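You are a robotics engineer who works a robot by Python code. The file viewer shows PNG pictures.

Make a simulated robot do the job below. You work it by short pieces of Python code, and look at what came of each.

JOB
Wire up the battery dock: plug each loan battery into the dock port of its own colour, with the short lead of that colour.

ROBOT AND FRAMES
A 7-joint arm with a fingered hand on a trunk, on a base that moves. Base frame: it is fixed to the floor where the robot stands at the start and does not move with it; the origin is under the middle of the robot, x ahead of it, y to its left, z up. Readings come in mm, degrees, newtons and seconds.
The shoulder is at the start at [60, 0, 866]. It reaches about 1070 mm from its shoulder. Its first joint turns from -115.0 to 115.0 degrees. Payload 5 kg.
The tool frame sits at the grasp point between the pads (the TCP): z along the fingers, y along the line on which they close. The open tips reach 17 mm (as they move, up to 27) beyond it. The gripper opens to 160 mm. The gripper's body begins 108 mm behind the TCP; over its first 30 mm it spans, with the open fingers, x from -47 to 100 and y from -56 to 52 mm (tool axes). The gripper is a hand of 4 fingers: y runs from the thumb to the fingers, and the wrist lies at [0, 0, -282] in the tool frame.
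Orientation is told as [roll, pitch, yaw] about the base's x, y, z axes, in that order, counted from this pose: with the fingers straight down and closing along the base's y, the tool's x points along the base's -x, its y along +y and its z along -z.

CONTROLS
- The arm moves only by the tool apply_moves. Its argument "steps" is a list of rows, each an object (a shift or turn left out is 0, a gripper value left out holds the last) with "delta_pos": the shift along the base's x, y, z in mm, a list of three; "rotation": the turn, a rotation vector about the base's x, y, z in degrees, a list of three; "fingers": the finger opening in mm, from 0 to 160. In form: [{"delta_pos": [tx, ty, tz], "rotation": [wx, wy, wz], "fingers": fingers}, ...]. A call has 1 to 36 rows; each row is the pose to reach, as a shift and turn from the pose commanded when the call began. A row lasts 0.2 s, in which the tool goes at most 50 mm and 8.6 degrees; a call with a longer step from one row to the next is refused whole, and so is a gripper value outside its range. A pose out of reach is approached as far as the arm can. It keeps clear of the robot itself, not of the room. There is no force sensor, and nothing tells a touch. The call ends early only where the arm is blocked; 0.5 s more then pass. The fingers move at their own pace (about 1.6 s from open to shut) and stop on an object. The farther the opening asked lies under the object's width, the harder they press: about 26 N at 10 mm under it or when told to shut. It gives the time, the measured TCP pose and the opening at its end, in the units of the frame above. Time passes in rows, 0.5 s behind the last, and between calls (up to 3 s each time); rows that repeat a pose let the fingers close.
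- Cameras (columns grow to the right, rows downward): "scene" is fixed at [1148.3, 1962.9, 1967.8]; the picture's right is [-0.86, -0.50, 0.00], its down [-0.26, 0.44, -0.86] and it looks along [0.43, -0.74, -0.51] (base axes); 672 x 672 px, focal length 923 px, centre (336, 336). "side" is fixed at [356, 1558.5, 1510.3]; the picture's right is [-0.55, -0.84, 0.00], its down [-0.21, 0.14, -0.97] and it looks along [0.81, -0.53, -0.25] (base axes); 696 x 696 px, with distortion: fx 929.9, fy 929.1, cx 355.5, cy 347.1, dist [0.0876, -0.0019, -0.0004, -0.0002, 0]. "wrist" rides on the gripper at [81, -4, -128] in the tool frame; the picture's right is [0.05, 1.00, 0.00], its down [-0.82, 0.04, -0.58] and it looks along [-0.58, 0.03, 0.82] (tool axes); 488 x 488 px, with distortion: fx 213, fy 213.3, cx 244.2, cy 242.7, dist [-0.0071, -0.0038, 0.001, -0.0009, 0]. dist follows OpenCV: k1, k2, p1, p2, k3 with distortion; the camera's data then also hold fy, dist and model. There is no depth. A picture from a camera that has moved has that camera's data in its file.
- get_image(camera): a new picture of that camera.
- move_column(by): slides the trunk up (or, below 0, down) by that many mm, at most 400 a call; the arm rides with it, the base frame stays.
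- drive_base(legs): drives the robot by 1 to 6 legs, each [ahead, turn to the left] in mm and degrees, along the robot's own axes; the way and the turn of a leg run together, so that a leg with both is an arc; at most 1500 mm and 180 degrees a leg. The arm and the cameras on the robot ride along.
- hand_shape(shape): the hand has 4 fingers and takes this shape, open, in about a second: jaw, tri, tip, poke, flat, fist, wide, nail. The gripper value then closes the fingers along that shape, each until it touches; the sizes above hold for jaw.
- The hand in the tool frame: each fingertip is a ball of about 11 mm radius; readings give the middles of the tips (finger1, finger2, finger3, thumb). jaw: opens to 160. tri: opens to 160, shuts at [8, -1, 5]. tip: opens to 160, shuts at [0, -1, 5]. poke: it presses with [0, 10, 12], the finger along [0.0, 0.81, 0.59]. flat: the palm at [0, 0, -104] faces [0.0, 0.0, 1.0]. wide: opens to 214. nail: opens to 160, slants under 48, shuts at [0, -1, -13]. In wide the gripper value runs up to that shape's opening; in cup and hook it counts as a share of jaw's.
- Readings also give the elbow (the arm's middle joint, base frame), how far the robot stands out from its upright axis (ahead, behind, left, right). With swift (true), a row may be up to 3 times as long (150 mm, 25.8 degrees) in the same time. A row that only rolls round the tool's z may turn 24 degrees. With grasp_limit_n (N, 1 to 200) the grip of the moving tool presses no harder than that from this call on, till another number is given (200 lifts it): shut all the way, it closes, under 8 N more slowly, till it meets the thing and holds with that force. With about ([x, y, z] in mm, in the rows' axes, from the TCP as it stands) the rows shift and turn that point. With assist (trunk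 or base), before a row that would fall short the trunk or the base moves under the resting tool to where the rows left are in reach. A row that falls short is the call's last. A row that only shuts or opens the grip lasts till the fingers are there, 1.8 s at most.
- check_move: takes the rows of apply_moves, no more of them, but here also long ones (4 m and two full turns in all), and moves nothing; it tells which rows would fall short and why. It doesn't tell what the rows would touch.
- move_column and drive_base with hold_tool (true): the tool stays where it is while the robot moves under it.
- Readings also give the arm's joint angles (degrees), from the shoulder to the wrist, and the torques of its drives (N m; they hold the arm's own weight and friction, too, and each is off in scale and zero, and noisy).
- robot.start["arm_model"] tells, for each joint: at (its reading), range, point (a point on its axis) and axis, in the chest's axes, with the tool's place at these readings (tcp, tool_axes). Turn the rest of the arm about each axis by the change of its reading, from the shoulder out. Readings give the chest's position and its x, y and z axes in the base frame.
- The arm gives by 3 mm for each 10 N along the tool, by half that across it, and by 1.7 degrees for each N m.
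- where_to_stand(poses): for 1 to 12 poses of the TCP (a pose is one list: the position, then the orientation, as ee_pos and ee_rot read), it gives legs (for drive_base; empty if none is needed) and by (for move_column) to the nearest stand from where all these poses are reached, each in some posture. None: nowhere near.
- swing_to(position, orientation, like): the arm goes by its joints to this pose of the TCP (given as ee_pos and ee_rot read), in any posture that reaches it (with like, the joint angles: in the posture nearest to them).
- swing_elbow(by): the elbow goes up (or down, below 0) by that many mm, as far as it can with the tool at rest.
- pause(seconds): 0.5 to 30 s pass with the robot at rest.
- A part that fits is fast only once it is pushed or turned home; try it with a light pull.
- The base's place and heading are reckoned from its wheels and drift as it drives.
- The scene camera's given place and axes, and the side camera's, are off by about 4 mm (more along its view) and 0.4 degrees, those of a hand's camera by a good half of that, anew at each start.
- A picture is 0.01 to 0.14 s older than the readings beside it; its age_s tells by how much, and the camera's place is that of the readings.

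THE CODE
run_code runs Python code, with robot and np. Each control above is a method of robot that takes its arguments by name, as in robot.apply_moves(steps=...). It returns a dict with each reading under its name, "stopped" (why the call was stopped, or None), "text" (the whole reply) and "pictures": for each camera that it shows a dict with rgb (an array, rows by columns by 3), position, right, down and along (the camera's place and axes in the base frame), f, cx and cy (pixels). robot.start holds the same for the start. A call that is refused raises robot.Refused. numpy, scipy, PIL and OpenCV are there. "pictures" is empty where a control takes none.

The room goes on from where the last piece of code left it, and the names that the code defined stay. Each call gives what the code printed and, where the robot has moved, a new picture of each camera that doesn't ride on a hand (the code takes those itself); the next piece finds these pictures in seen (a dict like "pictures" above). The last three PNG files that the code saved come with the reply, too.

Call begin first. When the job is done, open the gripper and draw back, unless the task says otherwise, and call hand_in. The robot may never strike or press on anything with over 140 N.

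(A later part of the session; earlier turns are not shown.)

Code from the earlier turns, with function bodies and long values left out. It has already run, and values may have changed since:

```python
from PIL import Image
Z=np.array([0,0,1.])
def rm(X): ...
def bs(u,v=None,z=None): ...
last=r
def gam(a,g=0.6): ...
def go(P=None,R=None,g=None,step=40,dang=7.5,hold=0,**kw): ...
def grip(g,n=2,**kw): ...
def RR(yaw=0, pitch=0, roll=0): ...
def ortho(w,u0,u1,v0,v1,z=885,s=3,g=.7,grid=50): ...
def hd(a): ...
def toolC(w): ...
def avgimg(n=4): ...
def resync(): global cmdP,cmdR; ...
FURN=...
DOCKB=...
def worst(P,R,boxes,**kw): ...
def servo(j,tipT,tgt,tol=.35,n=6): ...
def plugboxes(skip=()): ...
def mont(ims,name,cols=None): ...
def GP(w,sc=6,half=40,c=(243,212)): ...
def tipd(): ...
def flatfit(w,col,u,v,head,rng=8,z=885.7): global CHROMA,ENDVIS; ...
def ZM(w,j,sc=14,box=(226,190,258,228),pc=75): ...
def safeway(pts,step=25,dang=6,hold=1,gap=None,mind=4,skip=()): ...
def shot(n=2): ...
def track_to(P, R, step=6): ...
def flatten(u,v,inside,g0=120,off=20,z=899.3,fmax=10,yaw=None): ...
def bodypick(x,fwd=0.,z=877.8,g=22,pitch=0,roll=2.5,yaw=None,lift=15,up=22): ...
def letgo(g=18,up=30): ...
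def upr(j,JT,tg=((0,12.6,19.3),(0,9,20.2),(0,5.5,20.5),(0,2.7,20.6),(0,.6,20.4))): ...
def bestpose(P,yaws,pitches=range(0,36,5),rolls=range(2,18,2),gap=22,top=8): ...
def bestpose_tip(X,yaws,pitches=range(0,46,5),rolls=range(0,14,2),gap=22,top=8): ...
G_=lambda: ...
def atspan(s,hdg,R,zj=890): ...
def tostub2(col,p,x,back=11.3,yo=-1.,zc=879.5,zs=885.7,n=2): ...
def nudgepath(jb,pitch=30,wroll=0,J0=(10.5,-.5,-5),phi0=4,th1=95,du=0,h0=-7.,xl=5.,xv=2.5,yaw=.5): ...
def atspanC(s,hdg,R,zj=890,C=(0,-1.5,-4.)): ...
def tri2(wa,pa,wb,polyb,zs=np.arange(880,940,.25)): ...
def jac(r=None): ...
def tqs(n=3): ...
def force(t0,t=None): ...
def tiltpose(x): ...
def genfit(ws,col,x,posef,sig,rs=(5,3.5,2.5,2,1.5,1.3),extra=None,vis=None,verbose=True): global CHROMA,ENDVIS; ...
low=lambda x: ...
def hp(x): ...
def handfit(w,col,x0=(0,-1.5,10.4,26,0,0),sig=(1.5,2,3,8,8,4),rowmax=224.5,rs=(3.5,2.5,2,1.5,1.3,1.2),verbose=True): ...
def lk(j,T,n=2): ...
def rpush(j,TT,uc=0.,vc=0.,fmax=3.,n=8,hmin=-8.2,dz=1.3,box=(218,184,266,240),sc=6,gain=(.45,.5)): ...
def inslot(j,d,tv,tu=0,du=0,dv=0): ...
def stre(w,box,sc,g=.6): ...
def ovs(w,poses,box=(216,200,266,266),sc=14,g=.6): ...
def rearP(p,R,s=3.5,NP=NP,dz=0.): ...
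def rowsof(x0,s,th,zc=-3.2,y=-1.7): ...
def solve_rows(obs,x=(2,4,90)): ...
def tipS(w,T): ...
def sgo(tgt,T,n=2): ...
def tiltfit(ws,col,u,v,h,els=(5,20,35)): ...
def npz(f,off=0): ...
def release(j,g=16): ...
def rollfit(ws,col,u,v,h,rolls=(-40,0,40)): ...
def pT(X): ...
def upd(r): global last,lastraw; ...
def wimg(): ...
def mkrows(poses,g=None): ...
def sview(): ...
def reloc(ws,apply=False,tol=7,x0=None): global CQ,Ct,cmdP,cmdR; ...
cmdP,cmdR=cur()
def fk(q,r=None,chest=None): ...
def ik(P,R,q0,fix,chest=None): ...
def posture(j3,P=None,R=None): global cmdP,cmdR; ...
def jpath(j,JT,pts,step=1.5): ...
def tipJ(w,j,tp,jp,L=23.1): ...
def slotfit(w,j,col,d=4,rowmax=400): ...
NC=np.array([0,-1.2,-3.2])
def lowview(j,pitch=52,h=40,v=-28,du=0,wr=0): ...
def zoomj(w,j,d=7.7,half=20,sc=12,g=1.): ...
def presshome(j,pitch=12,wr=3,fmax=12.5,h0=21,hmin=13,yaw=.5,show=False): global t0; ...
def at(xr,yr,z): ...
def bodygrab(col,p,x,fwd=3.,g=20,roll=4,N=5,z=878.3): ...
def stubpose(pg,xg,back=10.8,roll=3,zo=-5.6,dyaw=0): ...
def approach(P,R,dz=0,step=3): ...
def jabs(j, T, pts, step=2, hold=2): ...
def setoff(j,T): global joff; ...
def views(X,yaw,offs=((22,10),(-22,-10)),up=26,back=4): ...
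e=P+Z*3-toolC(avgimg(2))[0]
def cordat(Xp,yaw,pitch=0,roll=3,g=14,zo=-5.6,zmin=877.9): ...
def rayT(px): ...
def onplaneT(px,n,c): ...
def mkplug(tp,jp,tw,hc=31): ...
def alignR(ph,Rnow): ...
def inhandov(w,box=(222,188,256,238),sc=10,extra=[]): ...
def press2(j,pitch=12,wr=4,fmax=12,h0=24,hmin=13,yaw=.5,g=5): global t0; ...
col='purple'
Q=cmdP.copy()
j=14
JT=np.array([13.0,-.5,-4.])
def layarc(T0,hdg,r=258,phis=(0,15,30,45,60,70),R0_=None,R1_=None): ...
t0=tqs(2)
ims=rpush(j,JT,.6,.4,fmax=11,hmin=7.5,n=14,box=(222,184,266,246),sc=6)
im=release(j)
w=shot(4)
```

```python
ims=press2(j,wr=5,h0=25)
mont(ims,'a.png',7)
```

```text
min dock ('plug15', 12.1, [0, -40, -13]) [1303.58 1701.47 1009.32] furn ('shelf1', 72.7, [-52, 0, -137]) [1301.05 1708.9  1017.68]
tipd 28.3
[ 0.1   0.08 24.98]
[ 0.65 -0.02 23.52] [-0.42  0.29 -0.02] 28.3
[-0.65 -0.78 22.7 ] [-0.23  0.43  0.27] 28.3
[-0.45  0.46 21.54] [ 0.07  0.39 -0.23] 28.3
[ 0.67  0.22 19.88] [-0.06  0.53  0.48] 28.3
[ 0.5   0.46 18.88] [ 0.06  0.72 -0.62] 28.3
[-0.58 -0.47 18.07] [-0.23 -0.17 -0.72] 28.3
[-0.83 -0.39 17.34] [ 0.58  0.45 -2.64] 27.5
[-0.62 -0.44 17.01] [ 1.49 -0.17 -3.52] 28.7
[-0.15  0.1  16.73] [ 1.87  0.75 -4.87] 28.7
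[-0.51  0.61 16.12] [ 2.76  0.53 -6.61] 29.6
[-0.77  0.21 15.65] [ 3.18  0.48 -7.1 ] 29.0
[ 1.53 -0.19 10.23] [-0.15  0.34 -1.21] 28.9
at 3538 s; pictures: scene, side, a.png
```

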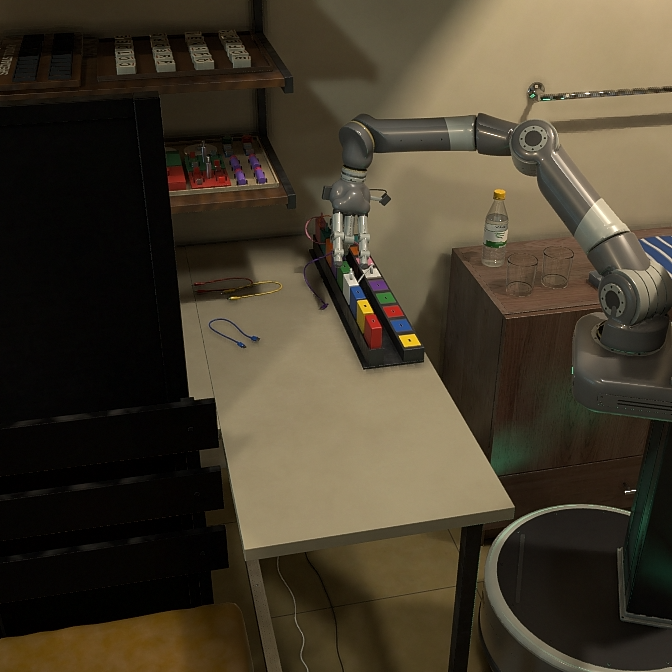

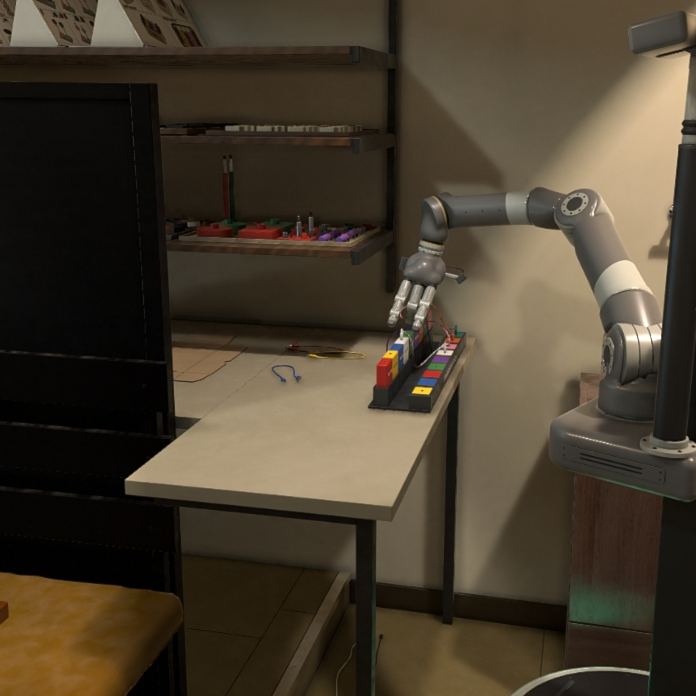

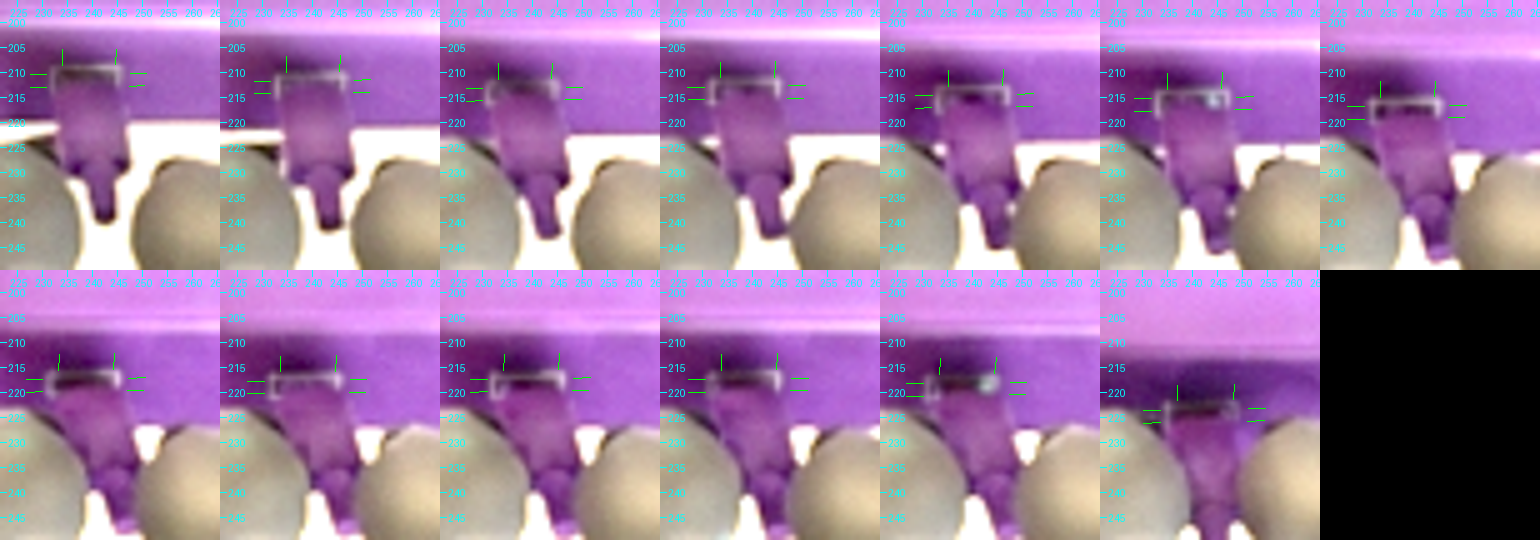

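```python
grip(14,3);resync();go(cmdP+Z*20,step=4,hold=1)
grip(4,4);print(tipd())
w,t_=servo(j,NC,(0,0,26),tol=.3);print(t_,tipd())
mont([ZM(w,j,10,(218,196,270,256))]+zoomj(w,j,d=4.),'a.png')
```

```text
27.0
[-0.18 -0.29 25.87] 27.0
at 3545 s; pictures: scene, side, a.png
```

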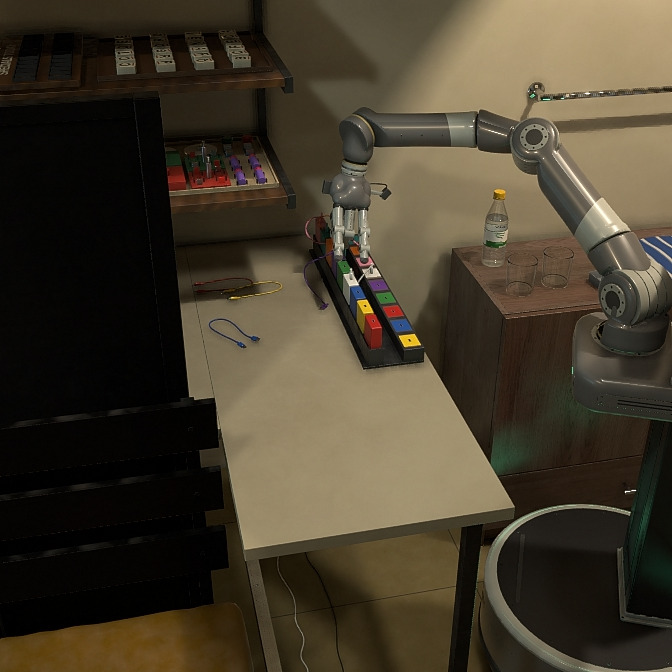

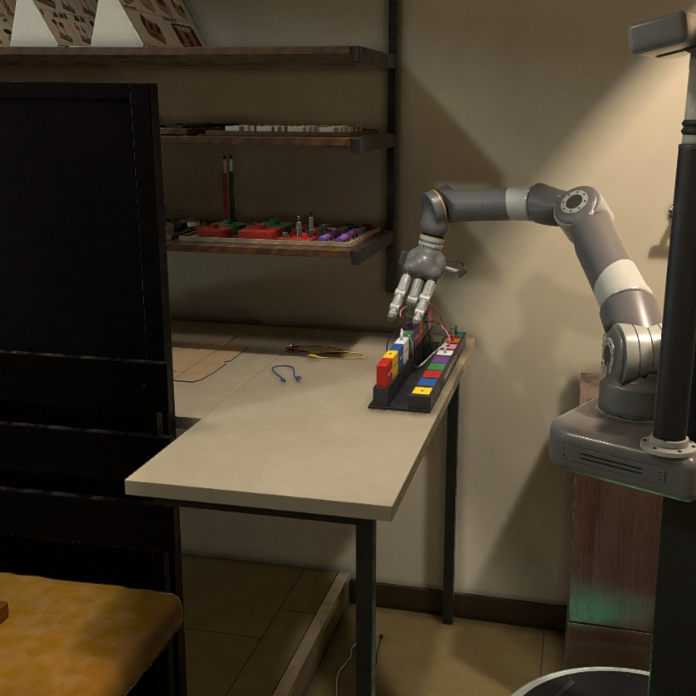

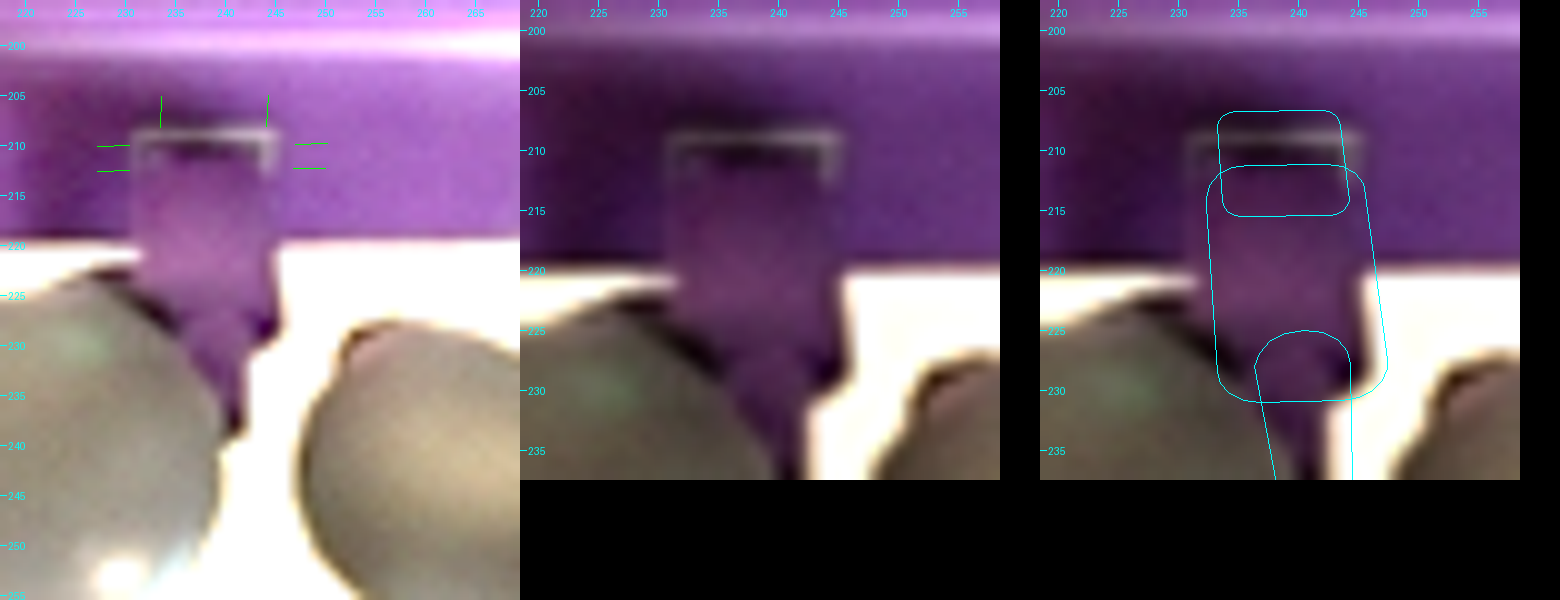

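```python
w,t_=servo(j,NC,(.7,0,22),tol=.3);t0=tqs(3)
ims=[ZM(w,j,6,(222,200,266,254))]+rpush(j,NC,.7,0,fmax=12,n=11,hmin=13.5,box=(222,200,266,254),sc=6)
mont(ims,'a.png',6)
```

```text
[ 0.87  0.1  22.7 ] [-0.28 -0.04 -1.76] 25.4
[ 0.97 -0.31 22.28] [-0.87  0.32 -3.14] 25.4
[ 1.81 -0.89 21.44] [-1.1   0.56 -4.79] 26.1
[ 1.57 -1.71 20.56] [-1.37  1.78 -5.29] 26.1
[ 1.22  0.46 19.88] [-1.17  0.5  -5.71] 26.200000000000003
[ 0.49  1.2  18.78] [-0.9   0.73 -5.83] 26.9
[ 0.37  0.12 17.76] [-1.1   1.   -6.95] 26.9
[ 0.2   0.42 16.57] [-0.77  0.95 -7.07] 25.700000000000003
[ 0.25 -0.42 16.17] [-0.62  0.99 -8.35] 25.700000000000003
[ 0.45  0.17 16.04] [-0.33  1.44 -9.87] 26.3
[ 0.46 -0.11 15.7 ] [ -0.74   1.4  -11.13] 26.3
at 3556 s; pictures: scene, side, a.png
```

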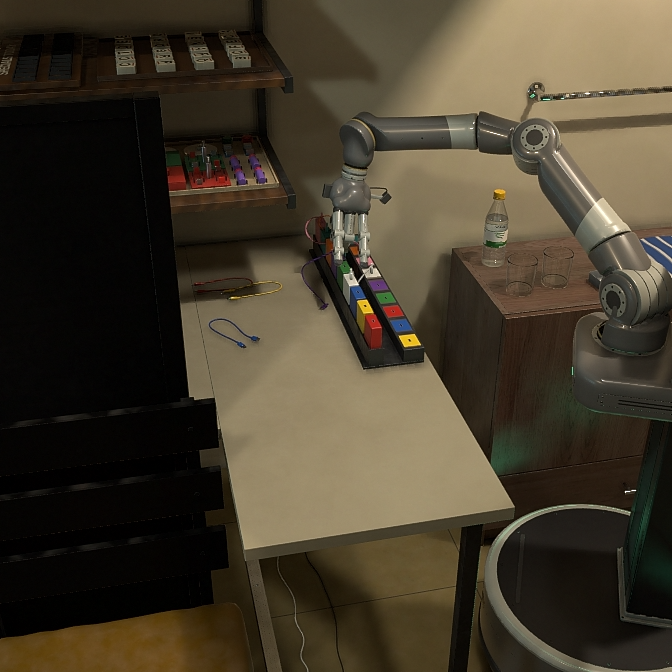

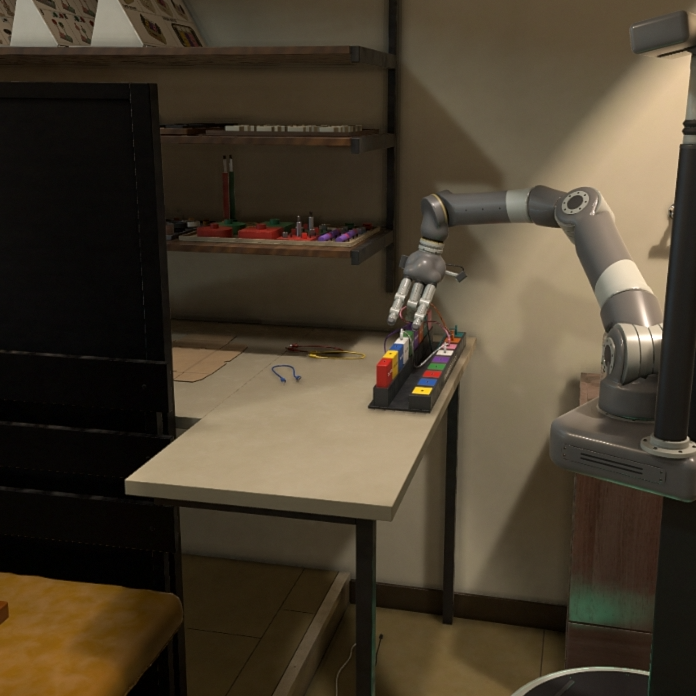

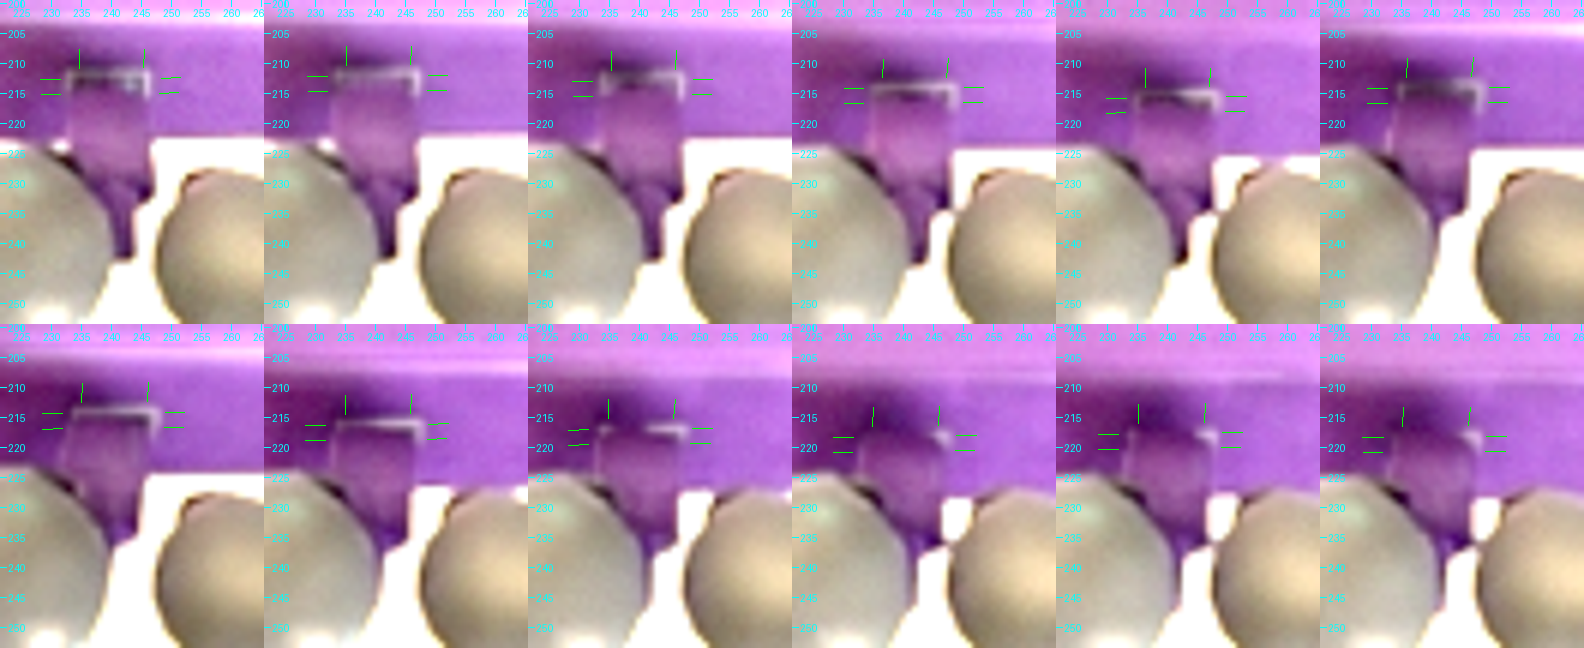

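```python
im=release(j)
w=lowview(j,pitch=50,h=42,v=-30)
mont([im]+zoomj(w,j,g=.6),'a.png')
```

```text
left [ 1.68  0.7  -0.95]
min dock ('plug14', 25.3, [0, -20, -14]) [1301.08 1687.38 1015.71] furn ('shelf1', 94.8, [-52, 0, -137]) [1301.08 1687.38 1015.71]
at 3566 s; pictures: scene, side, a.png
```

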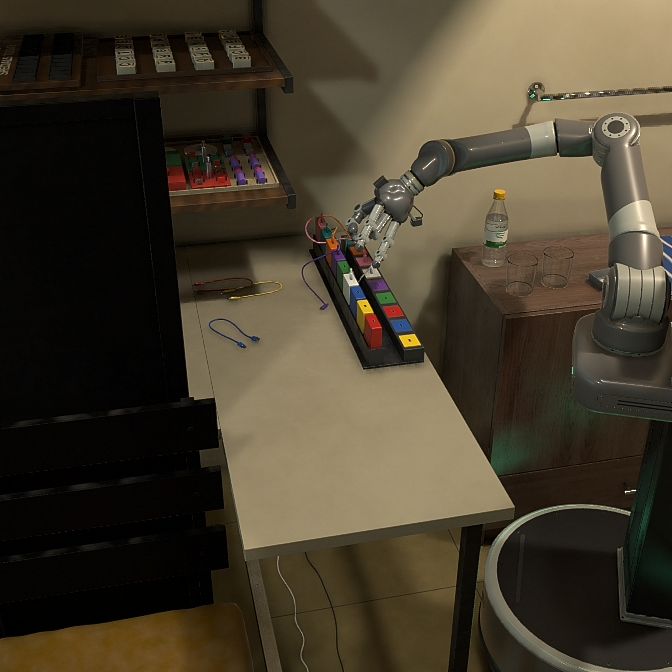

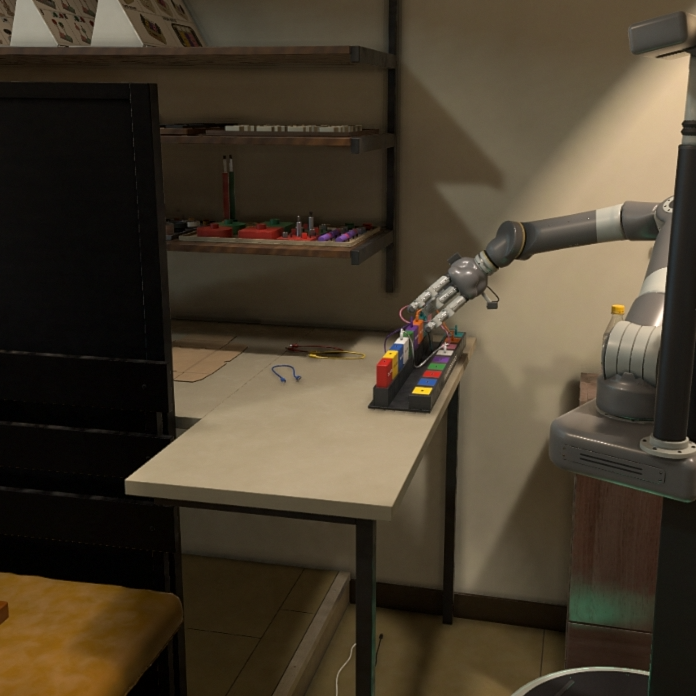

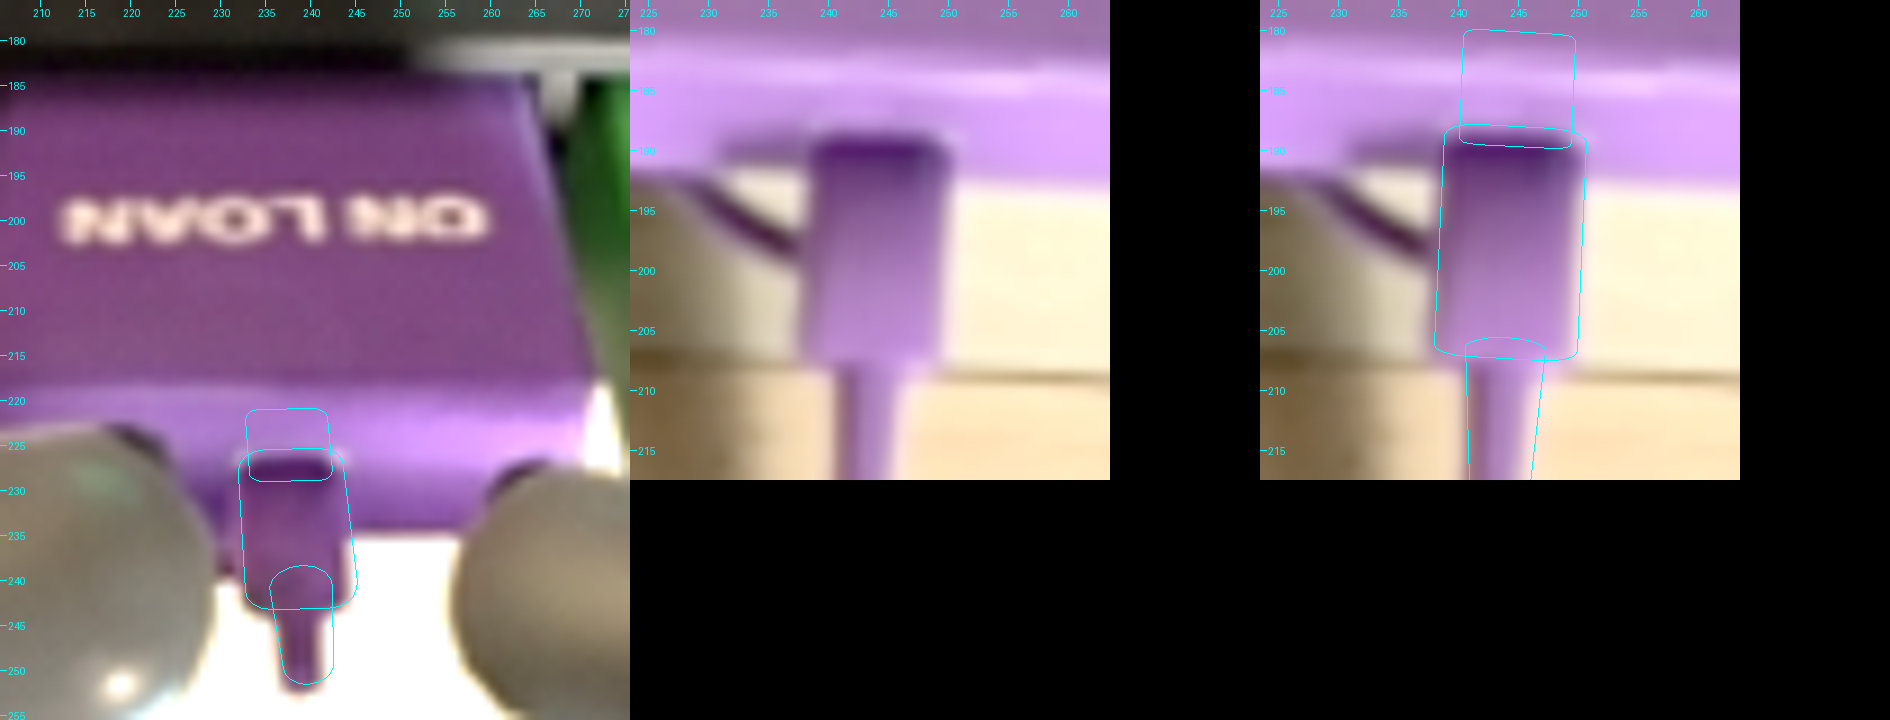

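```python
ims=press2(j,wr=5,h0=21,g=4,fmax=13,hmin=13.5)
im=release(j)
mont(ims,'a.png',7);mont([im],'b.png')
```

```text
min dock ('plug15', 14.4, [0, -39, -13]) [1301.05 1708.9  1005.68] furn ('shelf1', 72.7, [-52, 0, -137]) [1301.05 1708.9  1013.68]
tipd 28.5
[ 0.12  0.25 21.18]
[-0.06 -0.13 18.9 ] [ 0.07  0.28 -0.17] 28.5
[ 0.22 -0.2  18.59] [-0.44  0.02 -1.38] 28.5
[ 0.68 -0.44 17.94] [-1.11  0.19 -3.14] 27.299999999999997
[ 0.47 -0.2  17.97] [-1.8   0.63 -4.43] 27.299999999999997
[ 0.39 -0.76 17.91] [-2.15  0.98 -6.24] 26.9
[ 0.05 -0.36 17.88] [-2.78  1.18 -7.97] 27.6
[ 0.   -0.01 17.78] [ -3.11   2.31 -10.03] 27.6
[-0.09 -0.8  17.92] [ -2.71   1.67 -11.25] 27.299999999999997
STOP None err [ 2.76 -3.33  7.88] 0.8356786386460057 [48.2, 51.3, 53.5, 62.7, -55.1, 87.9, -145.0]
[ 0.34 -0.6  17.46] [ -1.93   1.82 -12.19] 27.2
STOP None err [ 2.77 -1.59  8.78] 0.8356786386460057 [48.1, 51.3, 53.4, 62.6, -55.2, 87.9, -144.8]
[ 0.3   0.32 16.96] [ -2.69   2.69 -13.58] 28.1
left [ 0.47  1.3  -2.44]
at 3586 s; pictures: scene, side, a.png, b.png
```

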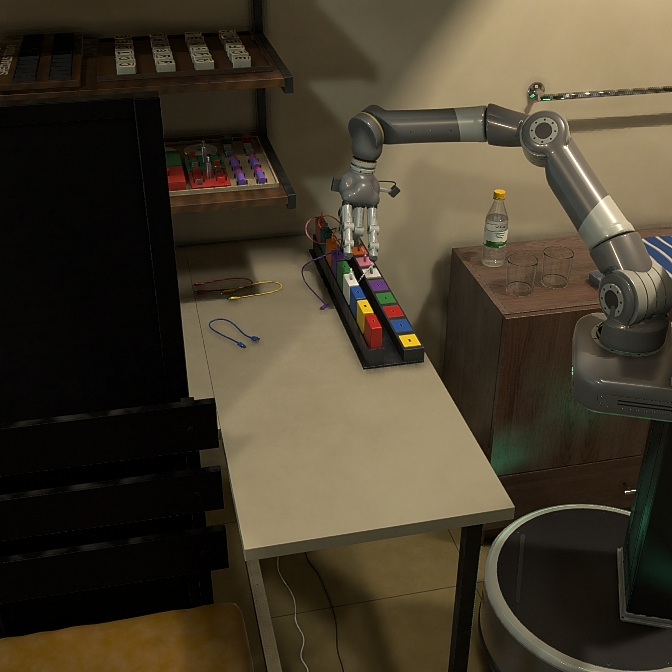

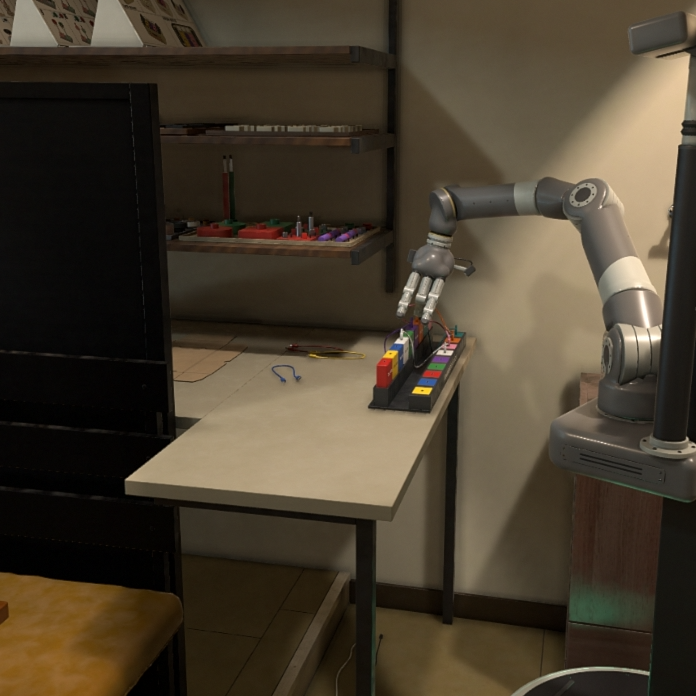

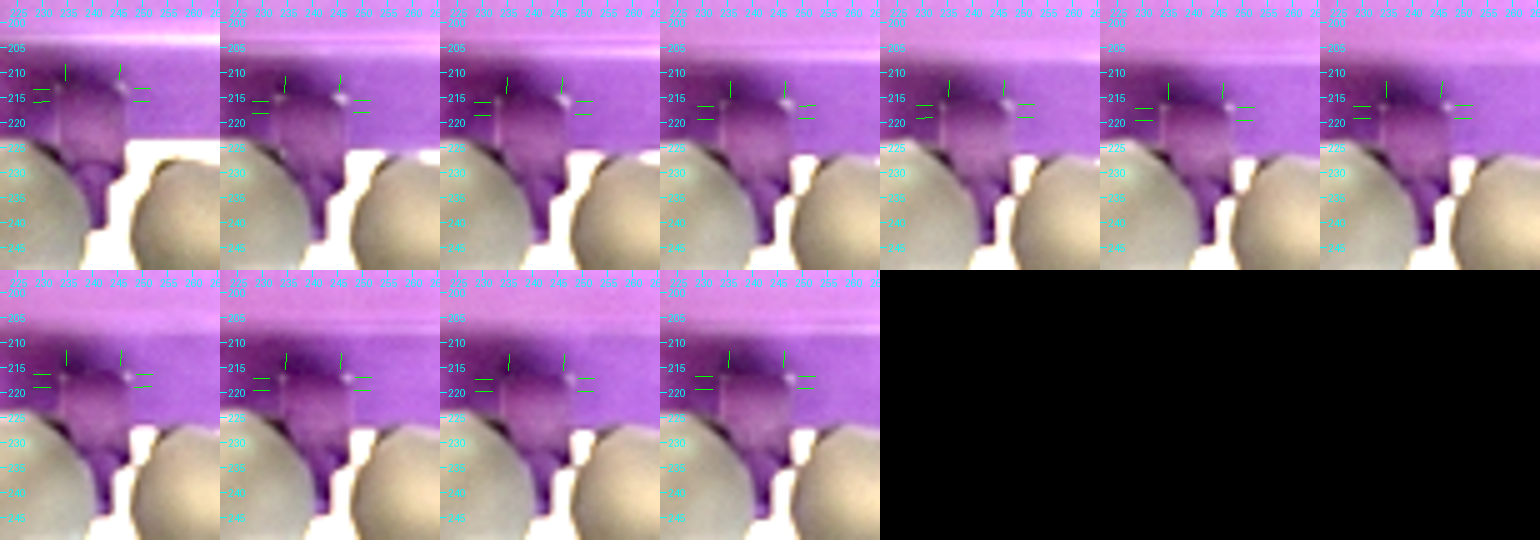

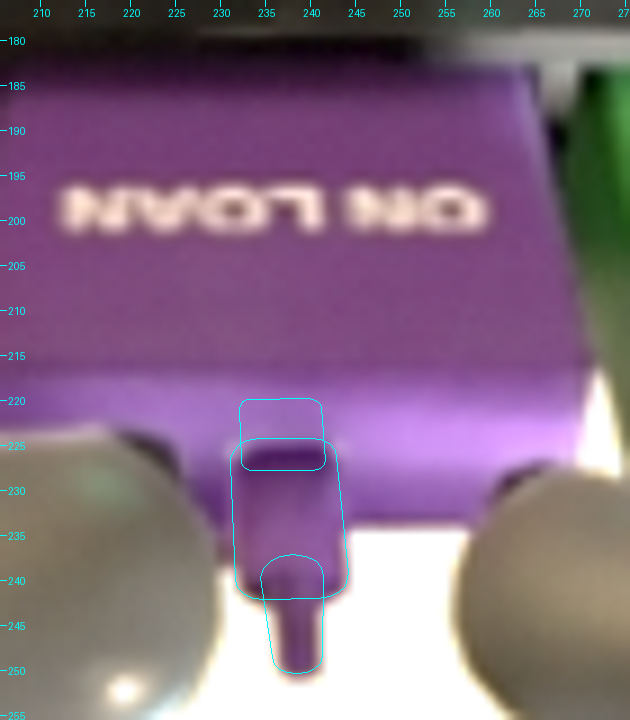

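```python
R1=RR(0,8,4)
safeway([(cmdP+Z*35,cmdR),(bs(1200,1720,1060),R1),(bs(1130,1800,1020),RR(0,3,2))],step=20,dang=5,hold=2)
w=shot(4);print(last['joint angles'])
mont([ortho(w,1080,1340,1700,1900,z=885,s=4),np.array(Image.fromarray(gam(w['rgb'],.8)))],'a.png')
```

```text
min dock ('plug14', 33.0, [0, -26, -2]) [1300.85 1687.89 1026.37] furn ('shelf1', 24.5, [-20, -26, -125]) [1153.33 1773.33 1033.33]
[27.0, 48.2, 49.8, 60.6, -62.5, 99.0, -131.2]
at 3590 s; pictures: scene, side, a.png
```

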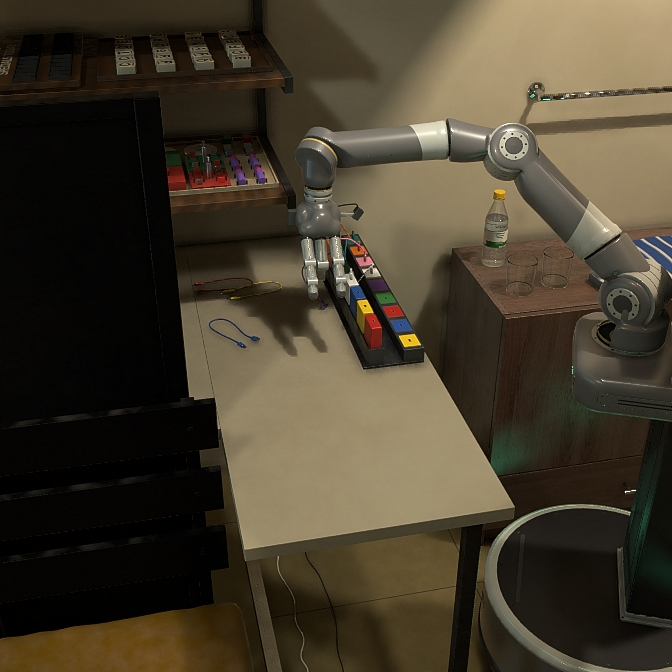

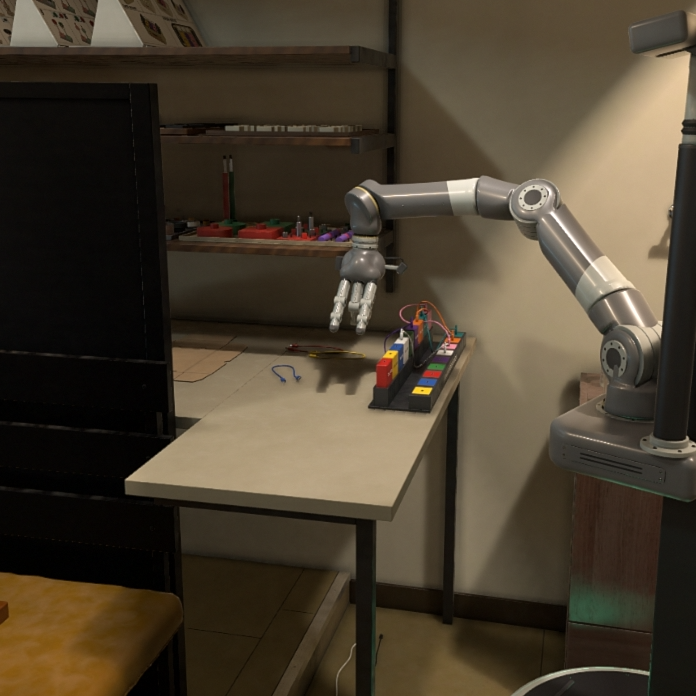

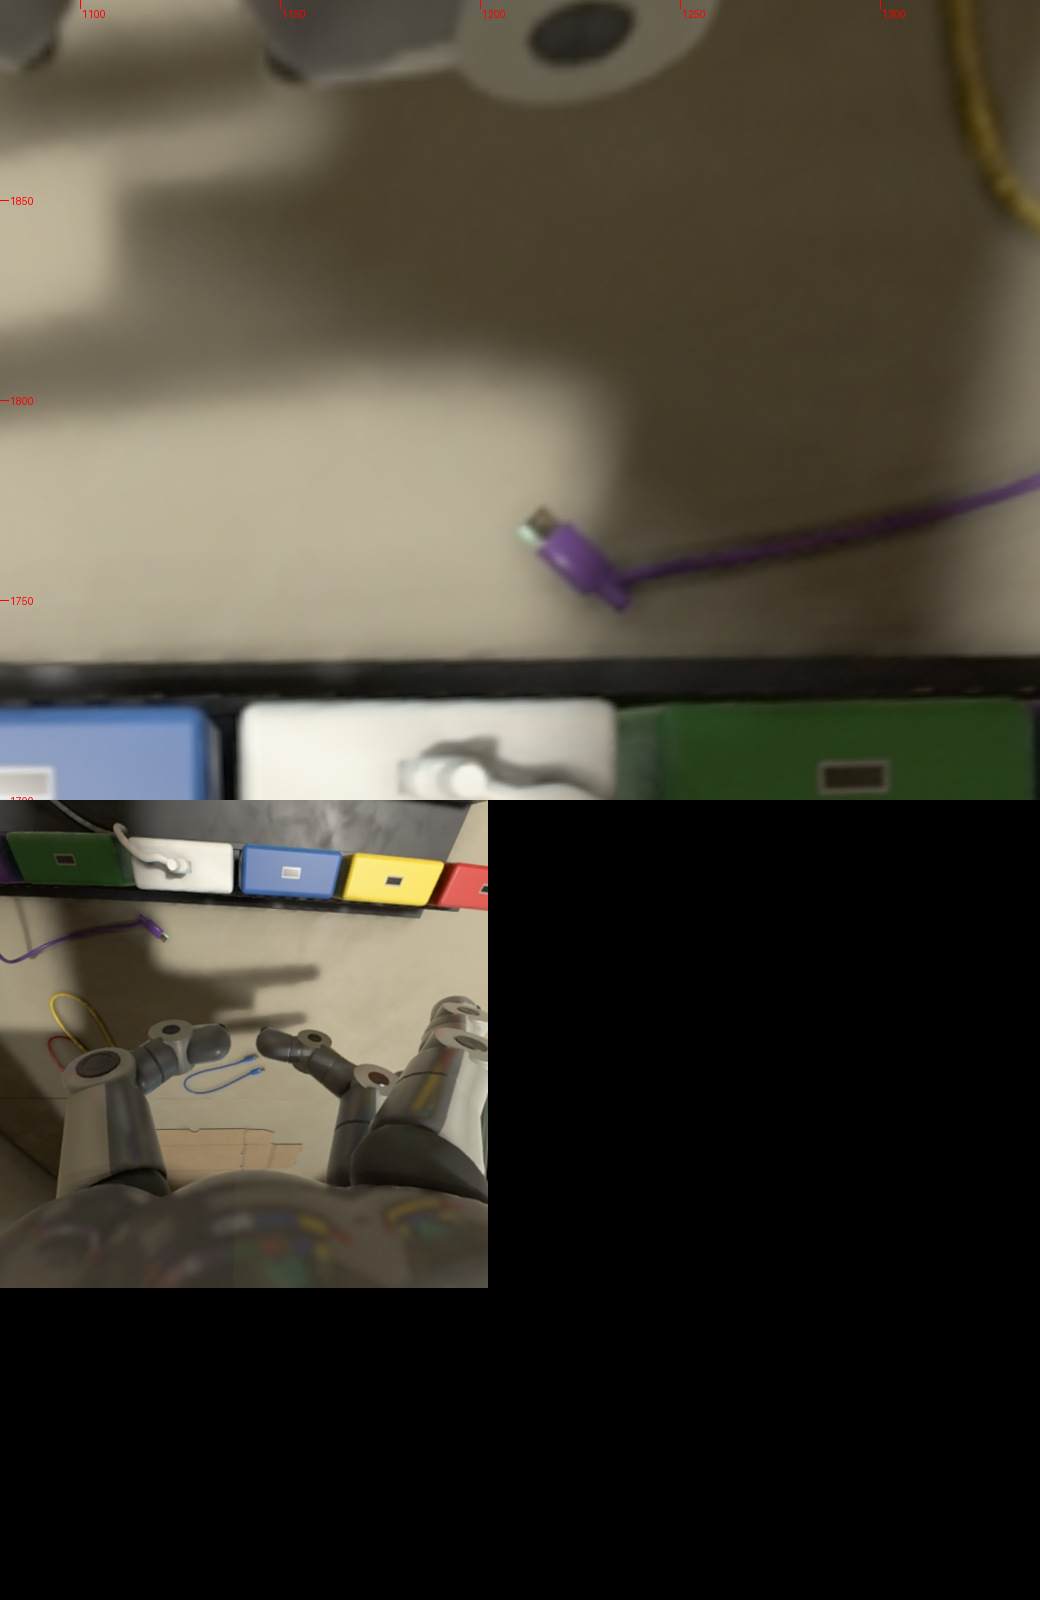

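```python
print({k:v for k,v in DOCKB.items()})
p,x=flatfit(w,col,1223,1760,137,rng=5)
def clear(P,R,g,skip=()):
    B_={k:v for k,v in {**DOCKB,**plugboxes(skip)}.items() if not k.startswith('desk')}
    return worst(P,R,B_,gap=max(g,2),shut=g<1,shape='nail'),worst(P,R,FURN,gap=g)
M=bs(x[0],x[1],885.7)+hd(x[2])*3
res=[]
for yaw in range(-180,-130,5):
    for pitch in (0,6,12,18):
        for roll in (3,6,10):
            R=RR(yaw,pitch,roll);P=M-R@np.array([0,-1.2,-6.]);a,b=clear(P,R,18)
            idle=min((P+R@np.array([sx*30,yy,zz]))[2]-11-882.5 for sx in(-1,1) for yy,zz in((124,-14),))
            res.append((min(a[1],b[1]-8),yaw,pitch,roll,a[0],a[1],b[1],round(idle,1)))
for yaw in range(-180,-130,5):
    print(max([r for r in res if r[1]==yaw and r[-1]>2]))
```

```text
{'bats': ((940, 1695, 883), (1536, 1723, 981)), 'bar': ((938, 1596, 883), (1536, 1651, 921)), 'desk': ((452, 1579, 855), (1700, 2056, 883)), 'desk2': ((790, 2056, 855), (1700, 3000, 883)), 'holder': ((937, 1690, 883), (1538, 1727, 922))}
coarse 0.88 [1224.41 1760.05  885.7 ] 132.0
flat [1223.74 1759.97  136.41] 54.1
(-6.0, -180, 0, 6, 'holder', -6.0, 8.2, np.float64(13.2))
(-3.0999999999999996, -175, 6, 10, 'bats', 1.1, 4.9, np.float64(18.5))
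(-1.7999999999999998, -170, 18, 10, 'holder', 15.3, 6.2, np.float64(11.1))
(3.9000000000000004, -165, 18, 10, 'holder', 11.9, 11.9, np.float64(11.1))
(6.8, -160, 18, 10, 'holder', 6.8, 17.2, np.float64(11.1))
(1.0, -155, 18, 10, 'holder', 1.0, 22.1, np.float64(11.1))
(-2.2, -150, 18, 6, 'holder', -2.2, 11.1, np.float64(2.9))
(-7.4, -145, 18, 6, 'holder', -7.4, 16.0, np.float64(2.9))
(-12.5, -140, 18, 6, 'holder', -12.5, 20.9, np.float64(2.9))
(-16.4, -135, 12, 6, 'holder', -16.4, 15.2, np.float64(6.5))
at 3590 s; pictures: none, as the robot has not moved
```

```python
Rg=RR(-162,18,9);M=bs(x[0],x[1],885.7)+hd(x[2])*2;Pg=M-Rg@np.array([0,-1.2,-4.5]);print(rm(Pg),clear(Pg,Rg,17))
grip(17,2)
pts=[(bs(1070,1830,1020),RR(0,0,2)),(bs(1060,1840,1020),RR(-80,0,4)),(bs(1060,1840,1020),RR(-162,8,8)),(bs(1130,1810,950),Rg),(Pg+Z*22+hd(140)*20,Rg)]
safeway(pts,step=20,dang=7,hold=2);print(last['joint angles'])
w=avgimg(4);p,x=flatfit(w,col,x[0],x[1],x[2],rng=6)
mont([GP(w),np.array(Image.fromarray(gam(w['rgb'],.8)))],'a.png')
```

```text
[1224.49 1760.68  881.65] (('holder', 9.3, [0, -62, -47]), ('shelf1', 10.3, [0, 0, -262]))
min dock ('holder', 22.9, [0, -39, -13]) [1209.17 1773.53  903.65] furn ('shelf1', 19.5, [0, 0, -235]) [1209.17 1773.53  903.65]
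[9.6, 55.5, 19.5, 54.7, -64.9, 98.1, 26.6]
coarse 0.91 [1223.01 1760.65  885.7 ] 136.40713391917188
flat [1222.92 1761.62  136.61] 42.5
at 3599 s; pictures: scene, side, a.png
```

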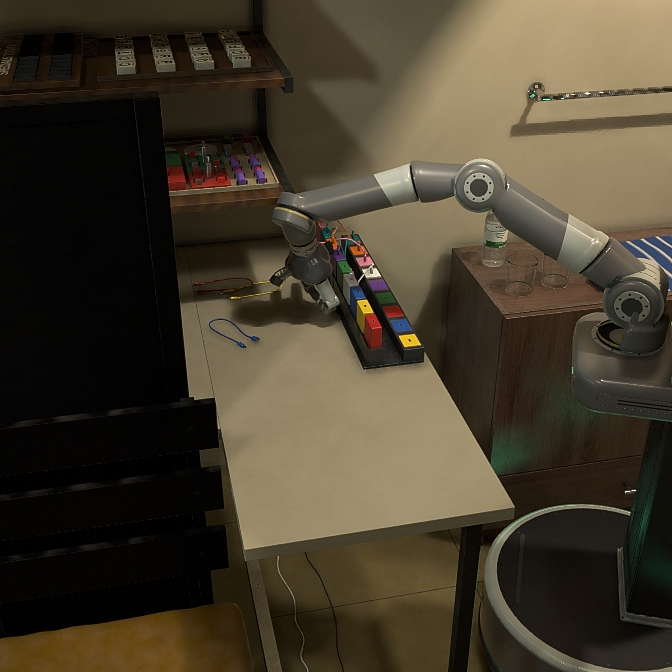

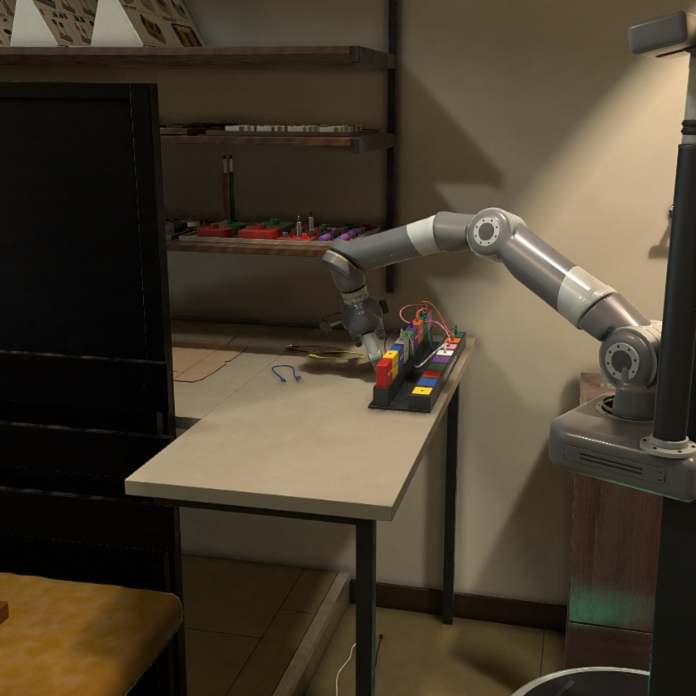

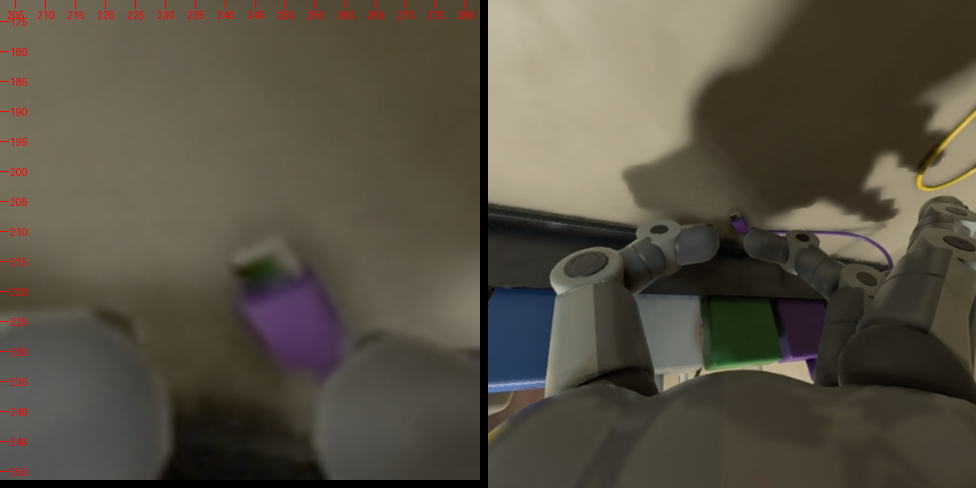

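```python
M=bs(x[0],x[1],885.7)+hd(x[2])*2;Pg=M-Rg@np.array([0,-1.2,-4.5]);off=cmdP-toolC(w)[0];print(rm(off))
t0=tqs(2)
safeway([(Pg+off+Z*12,Rg)],step=5,hold=1);w=avgimg(2);ims=[GP(w)];e=Pg+Z*12-toolC(w)[0];print(rm(e))
Q=cmdP+e*.8-Z*12.5;safeway([(Q,Rg)],step=3,hold=2);w=avgimg(2);ims.append(GP(w));print(rm(toolC(w)[0]),force(t0))
grip(4,4,grasp_limit_n=5);print(tipd(),force(t0));ims.append(GP(wimg()))
mont(ims,'a.png')
```

```text
[ 1.62  1.97 -1.06]
min dock ('holder', 13.6, [0, -62, -47]) [1225.28 1764.3   892.59] furn ('shelf1', 7.5, [0, 0, -235]) [1225.28 1764.3   892.59]
Traceback (most recent call last):
  File "code545", line 3, in <module>
    safeway([(Pg+off+Z*12,Rg)],step=5,hold=1);w=avgimg(2);ims=[GP(w)];e=Pg+Z*12-toolC(w)[0];print(rm(e))
    ~~~~~~~^^^^^^^^^^^^^^^^^^^^^^^^^^^^^^^^^^
  File "code237", line 8, in safeway
    if ds[i][1]<mind or df[k][1]<8: raise RuntimeError('not clear')
                                    ^^^^^^^^^^^^^^^^^^^^^^^^^^^^^^^
RuntimeError: not clear
at 3600 s; pictures: scene, side
```

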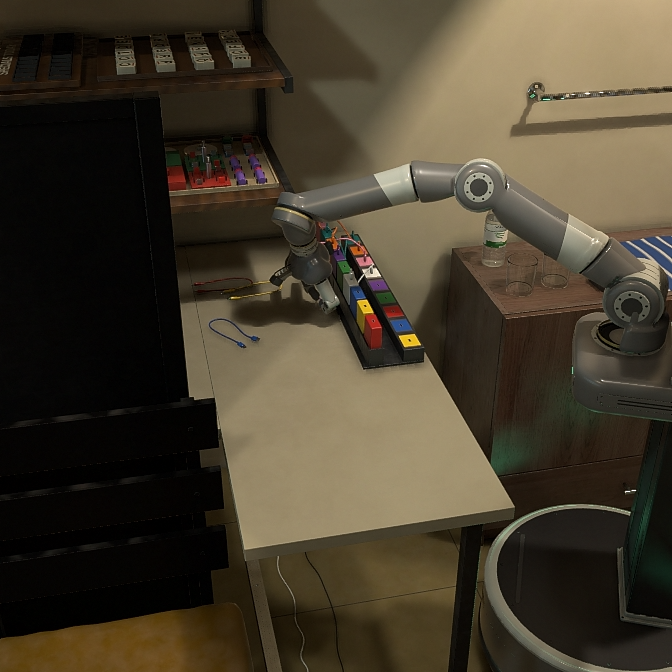

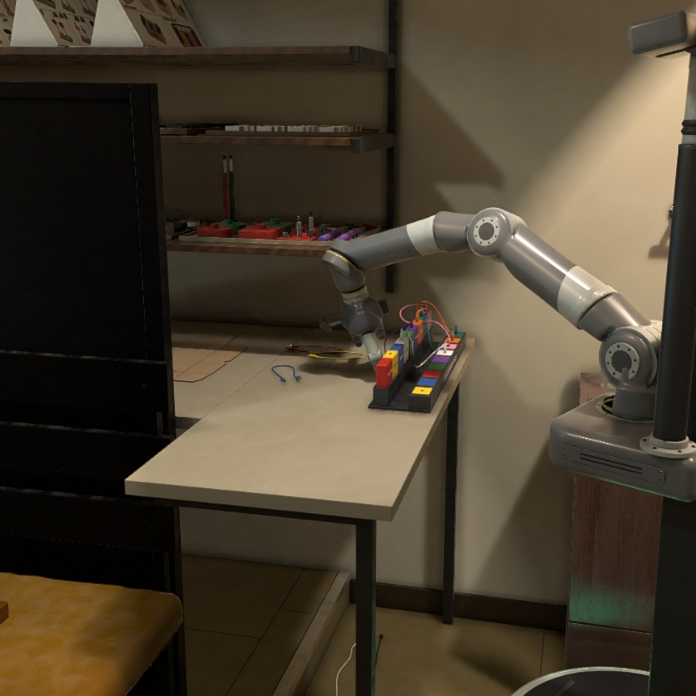

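```python
Rg=RR(-159,18,10.5);Pg=M-Rg@np.array([0,-1.2,-4.3]);print(rm(Pg),clear(Pg,Rg,17))
safeway([(cmdP,Rg),(Pg+off+Z*12,Rg)],step=5,hold=1);w=avgimg(2);ims=[GP(w)];e=Pg+Z*12-toolC(w)[0];print(rm(e));t0=tqs(2)
Q=cmdP+e*.8-Z*12.5;safeway([(Q,Rg)],step=3,hold=2);w=avgimg(2);ims.append(GP(w));print(rm(toolC(w)[0]),force(t0))
grip(4,4,grasp_limit_n=5);print(tipd(),force(t0));ims.append(GP(wimg()))
mont(ims,'a.png')
```

```text
[1223.74 1762.54  881.89] (('holder', 6.7, [0, -62, -47]), ('shelf1', 20.5, [0, 0, -262]))
min dock ('holder', 9.2, [0, -62, -47]) [1225.36 1764.51  892.83] furn ('shelf1', 15.6, [0, 0, -235]) [1225.36 1764.51  892.83]
[-0.32 -1.54 -0.11]
min dock ('holder', 7.5, [0, -62, -47]) [1225.1  1763.28  880.24] furn ('shelf1', 16.7, [0, 0, -235]) [1225.31 1764.26  890.31]
[1223.3  1762.07  882.69] [ 0.88  0.82 -4.87]
28.7 [ 0.48  0.32 -2.65]
at 3605 s; pictures: scene, side, a.png
```

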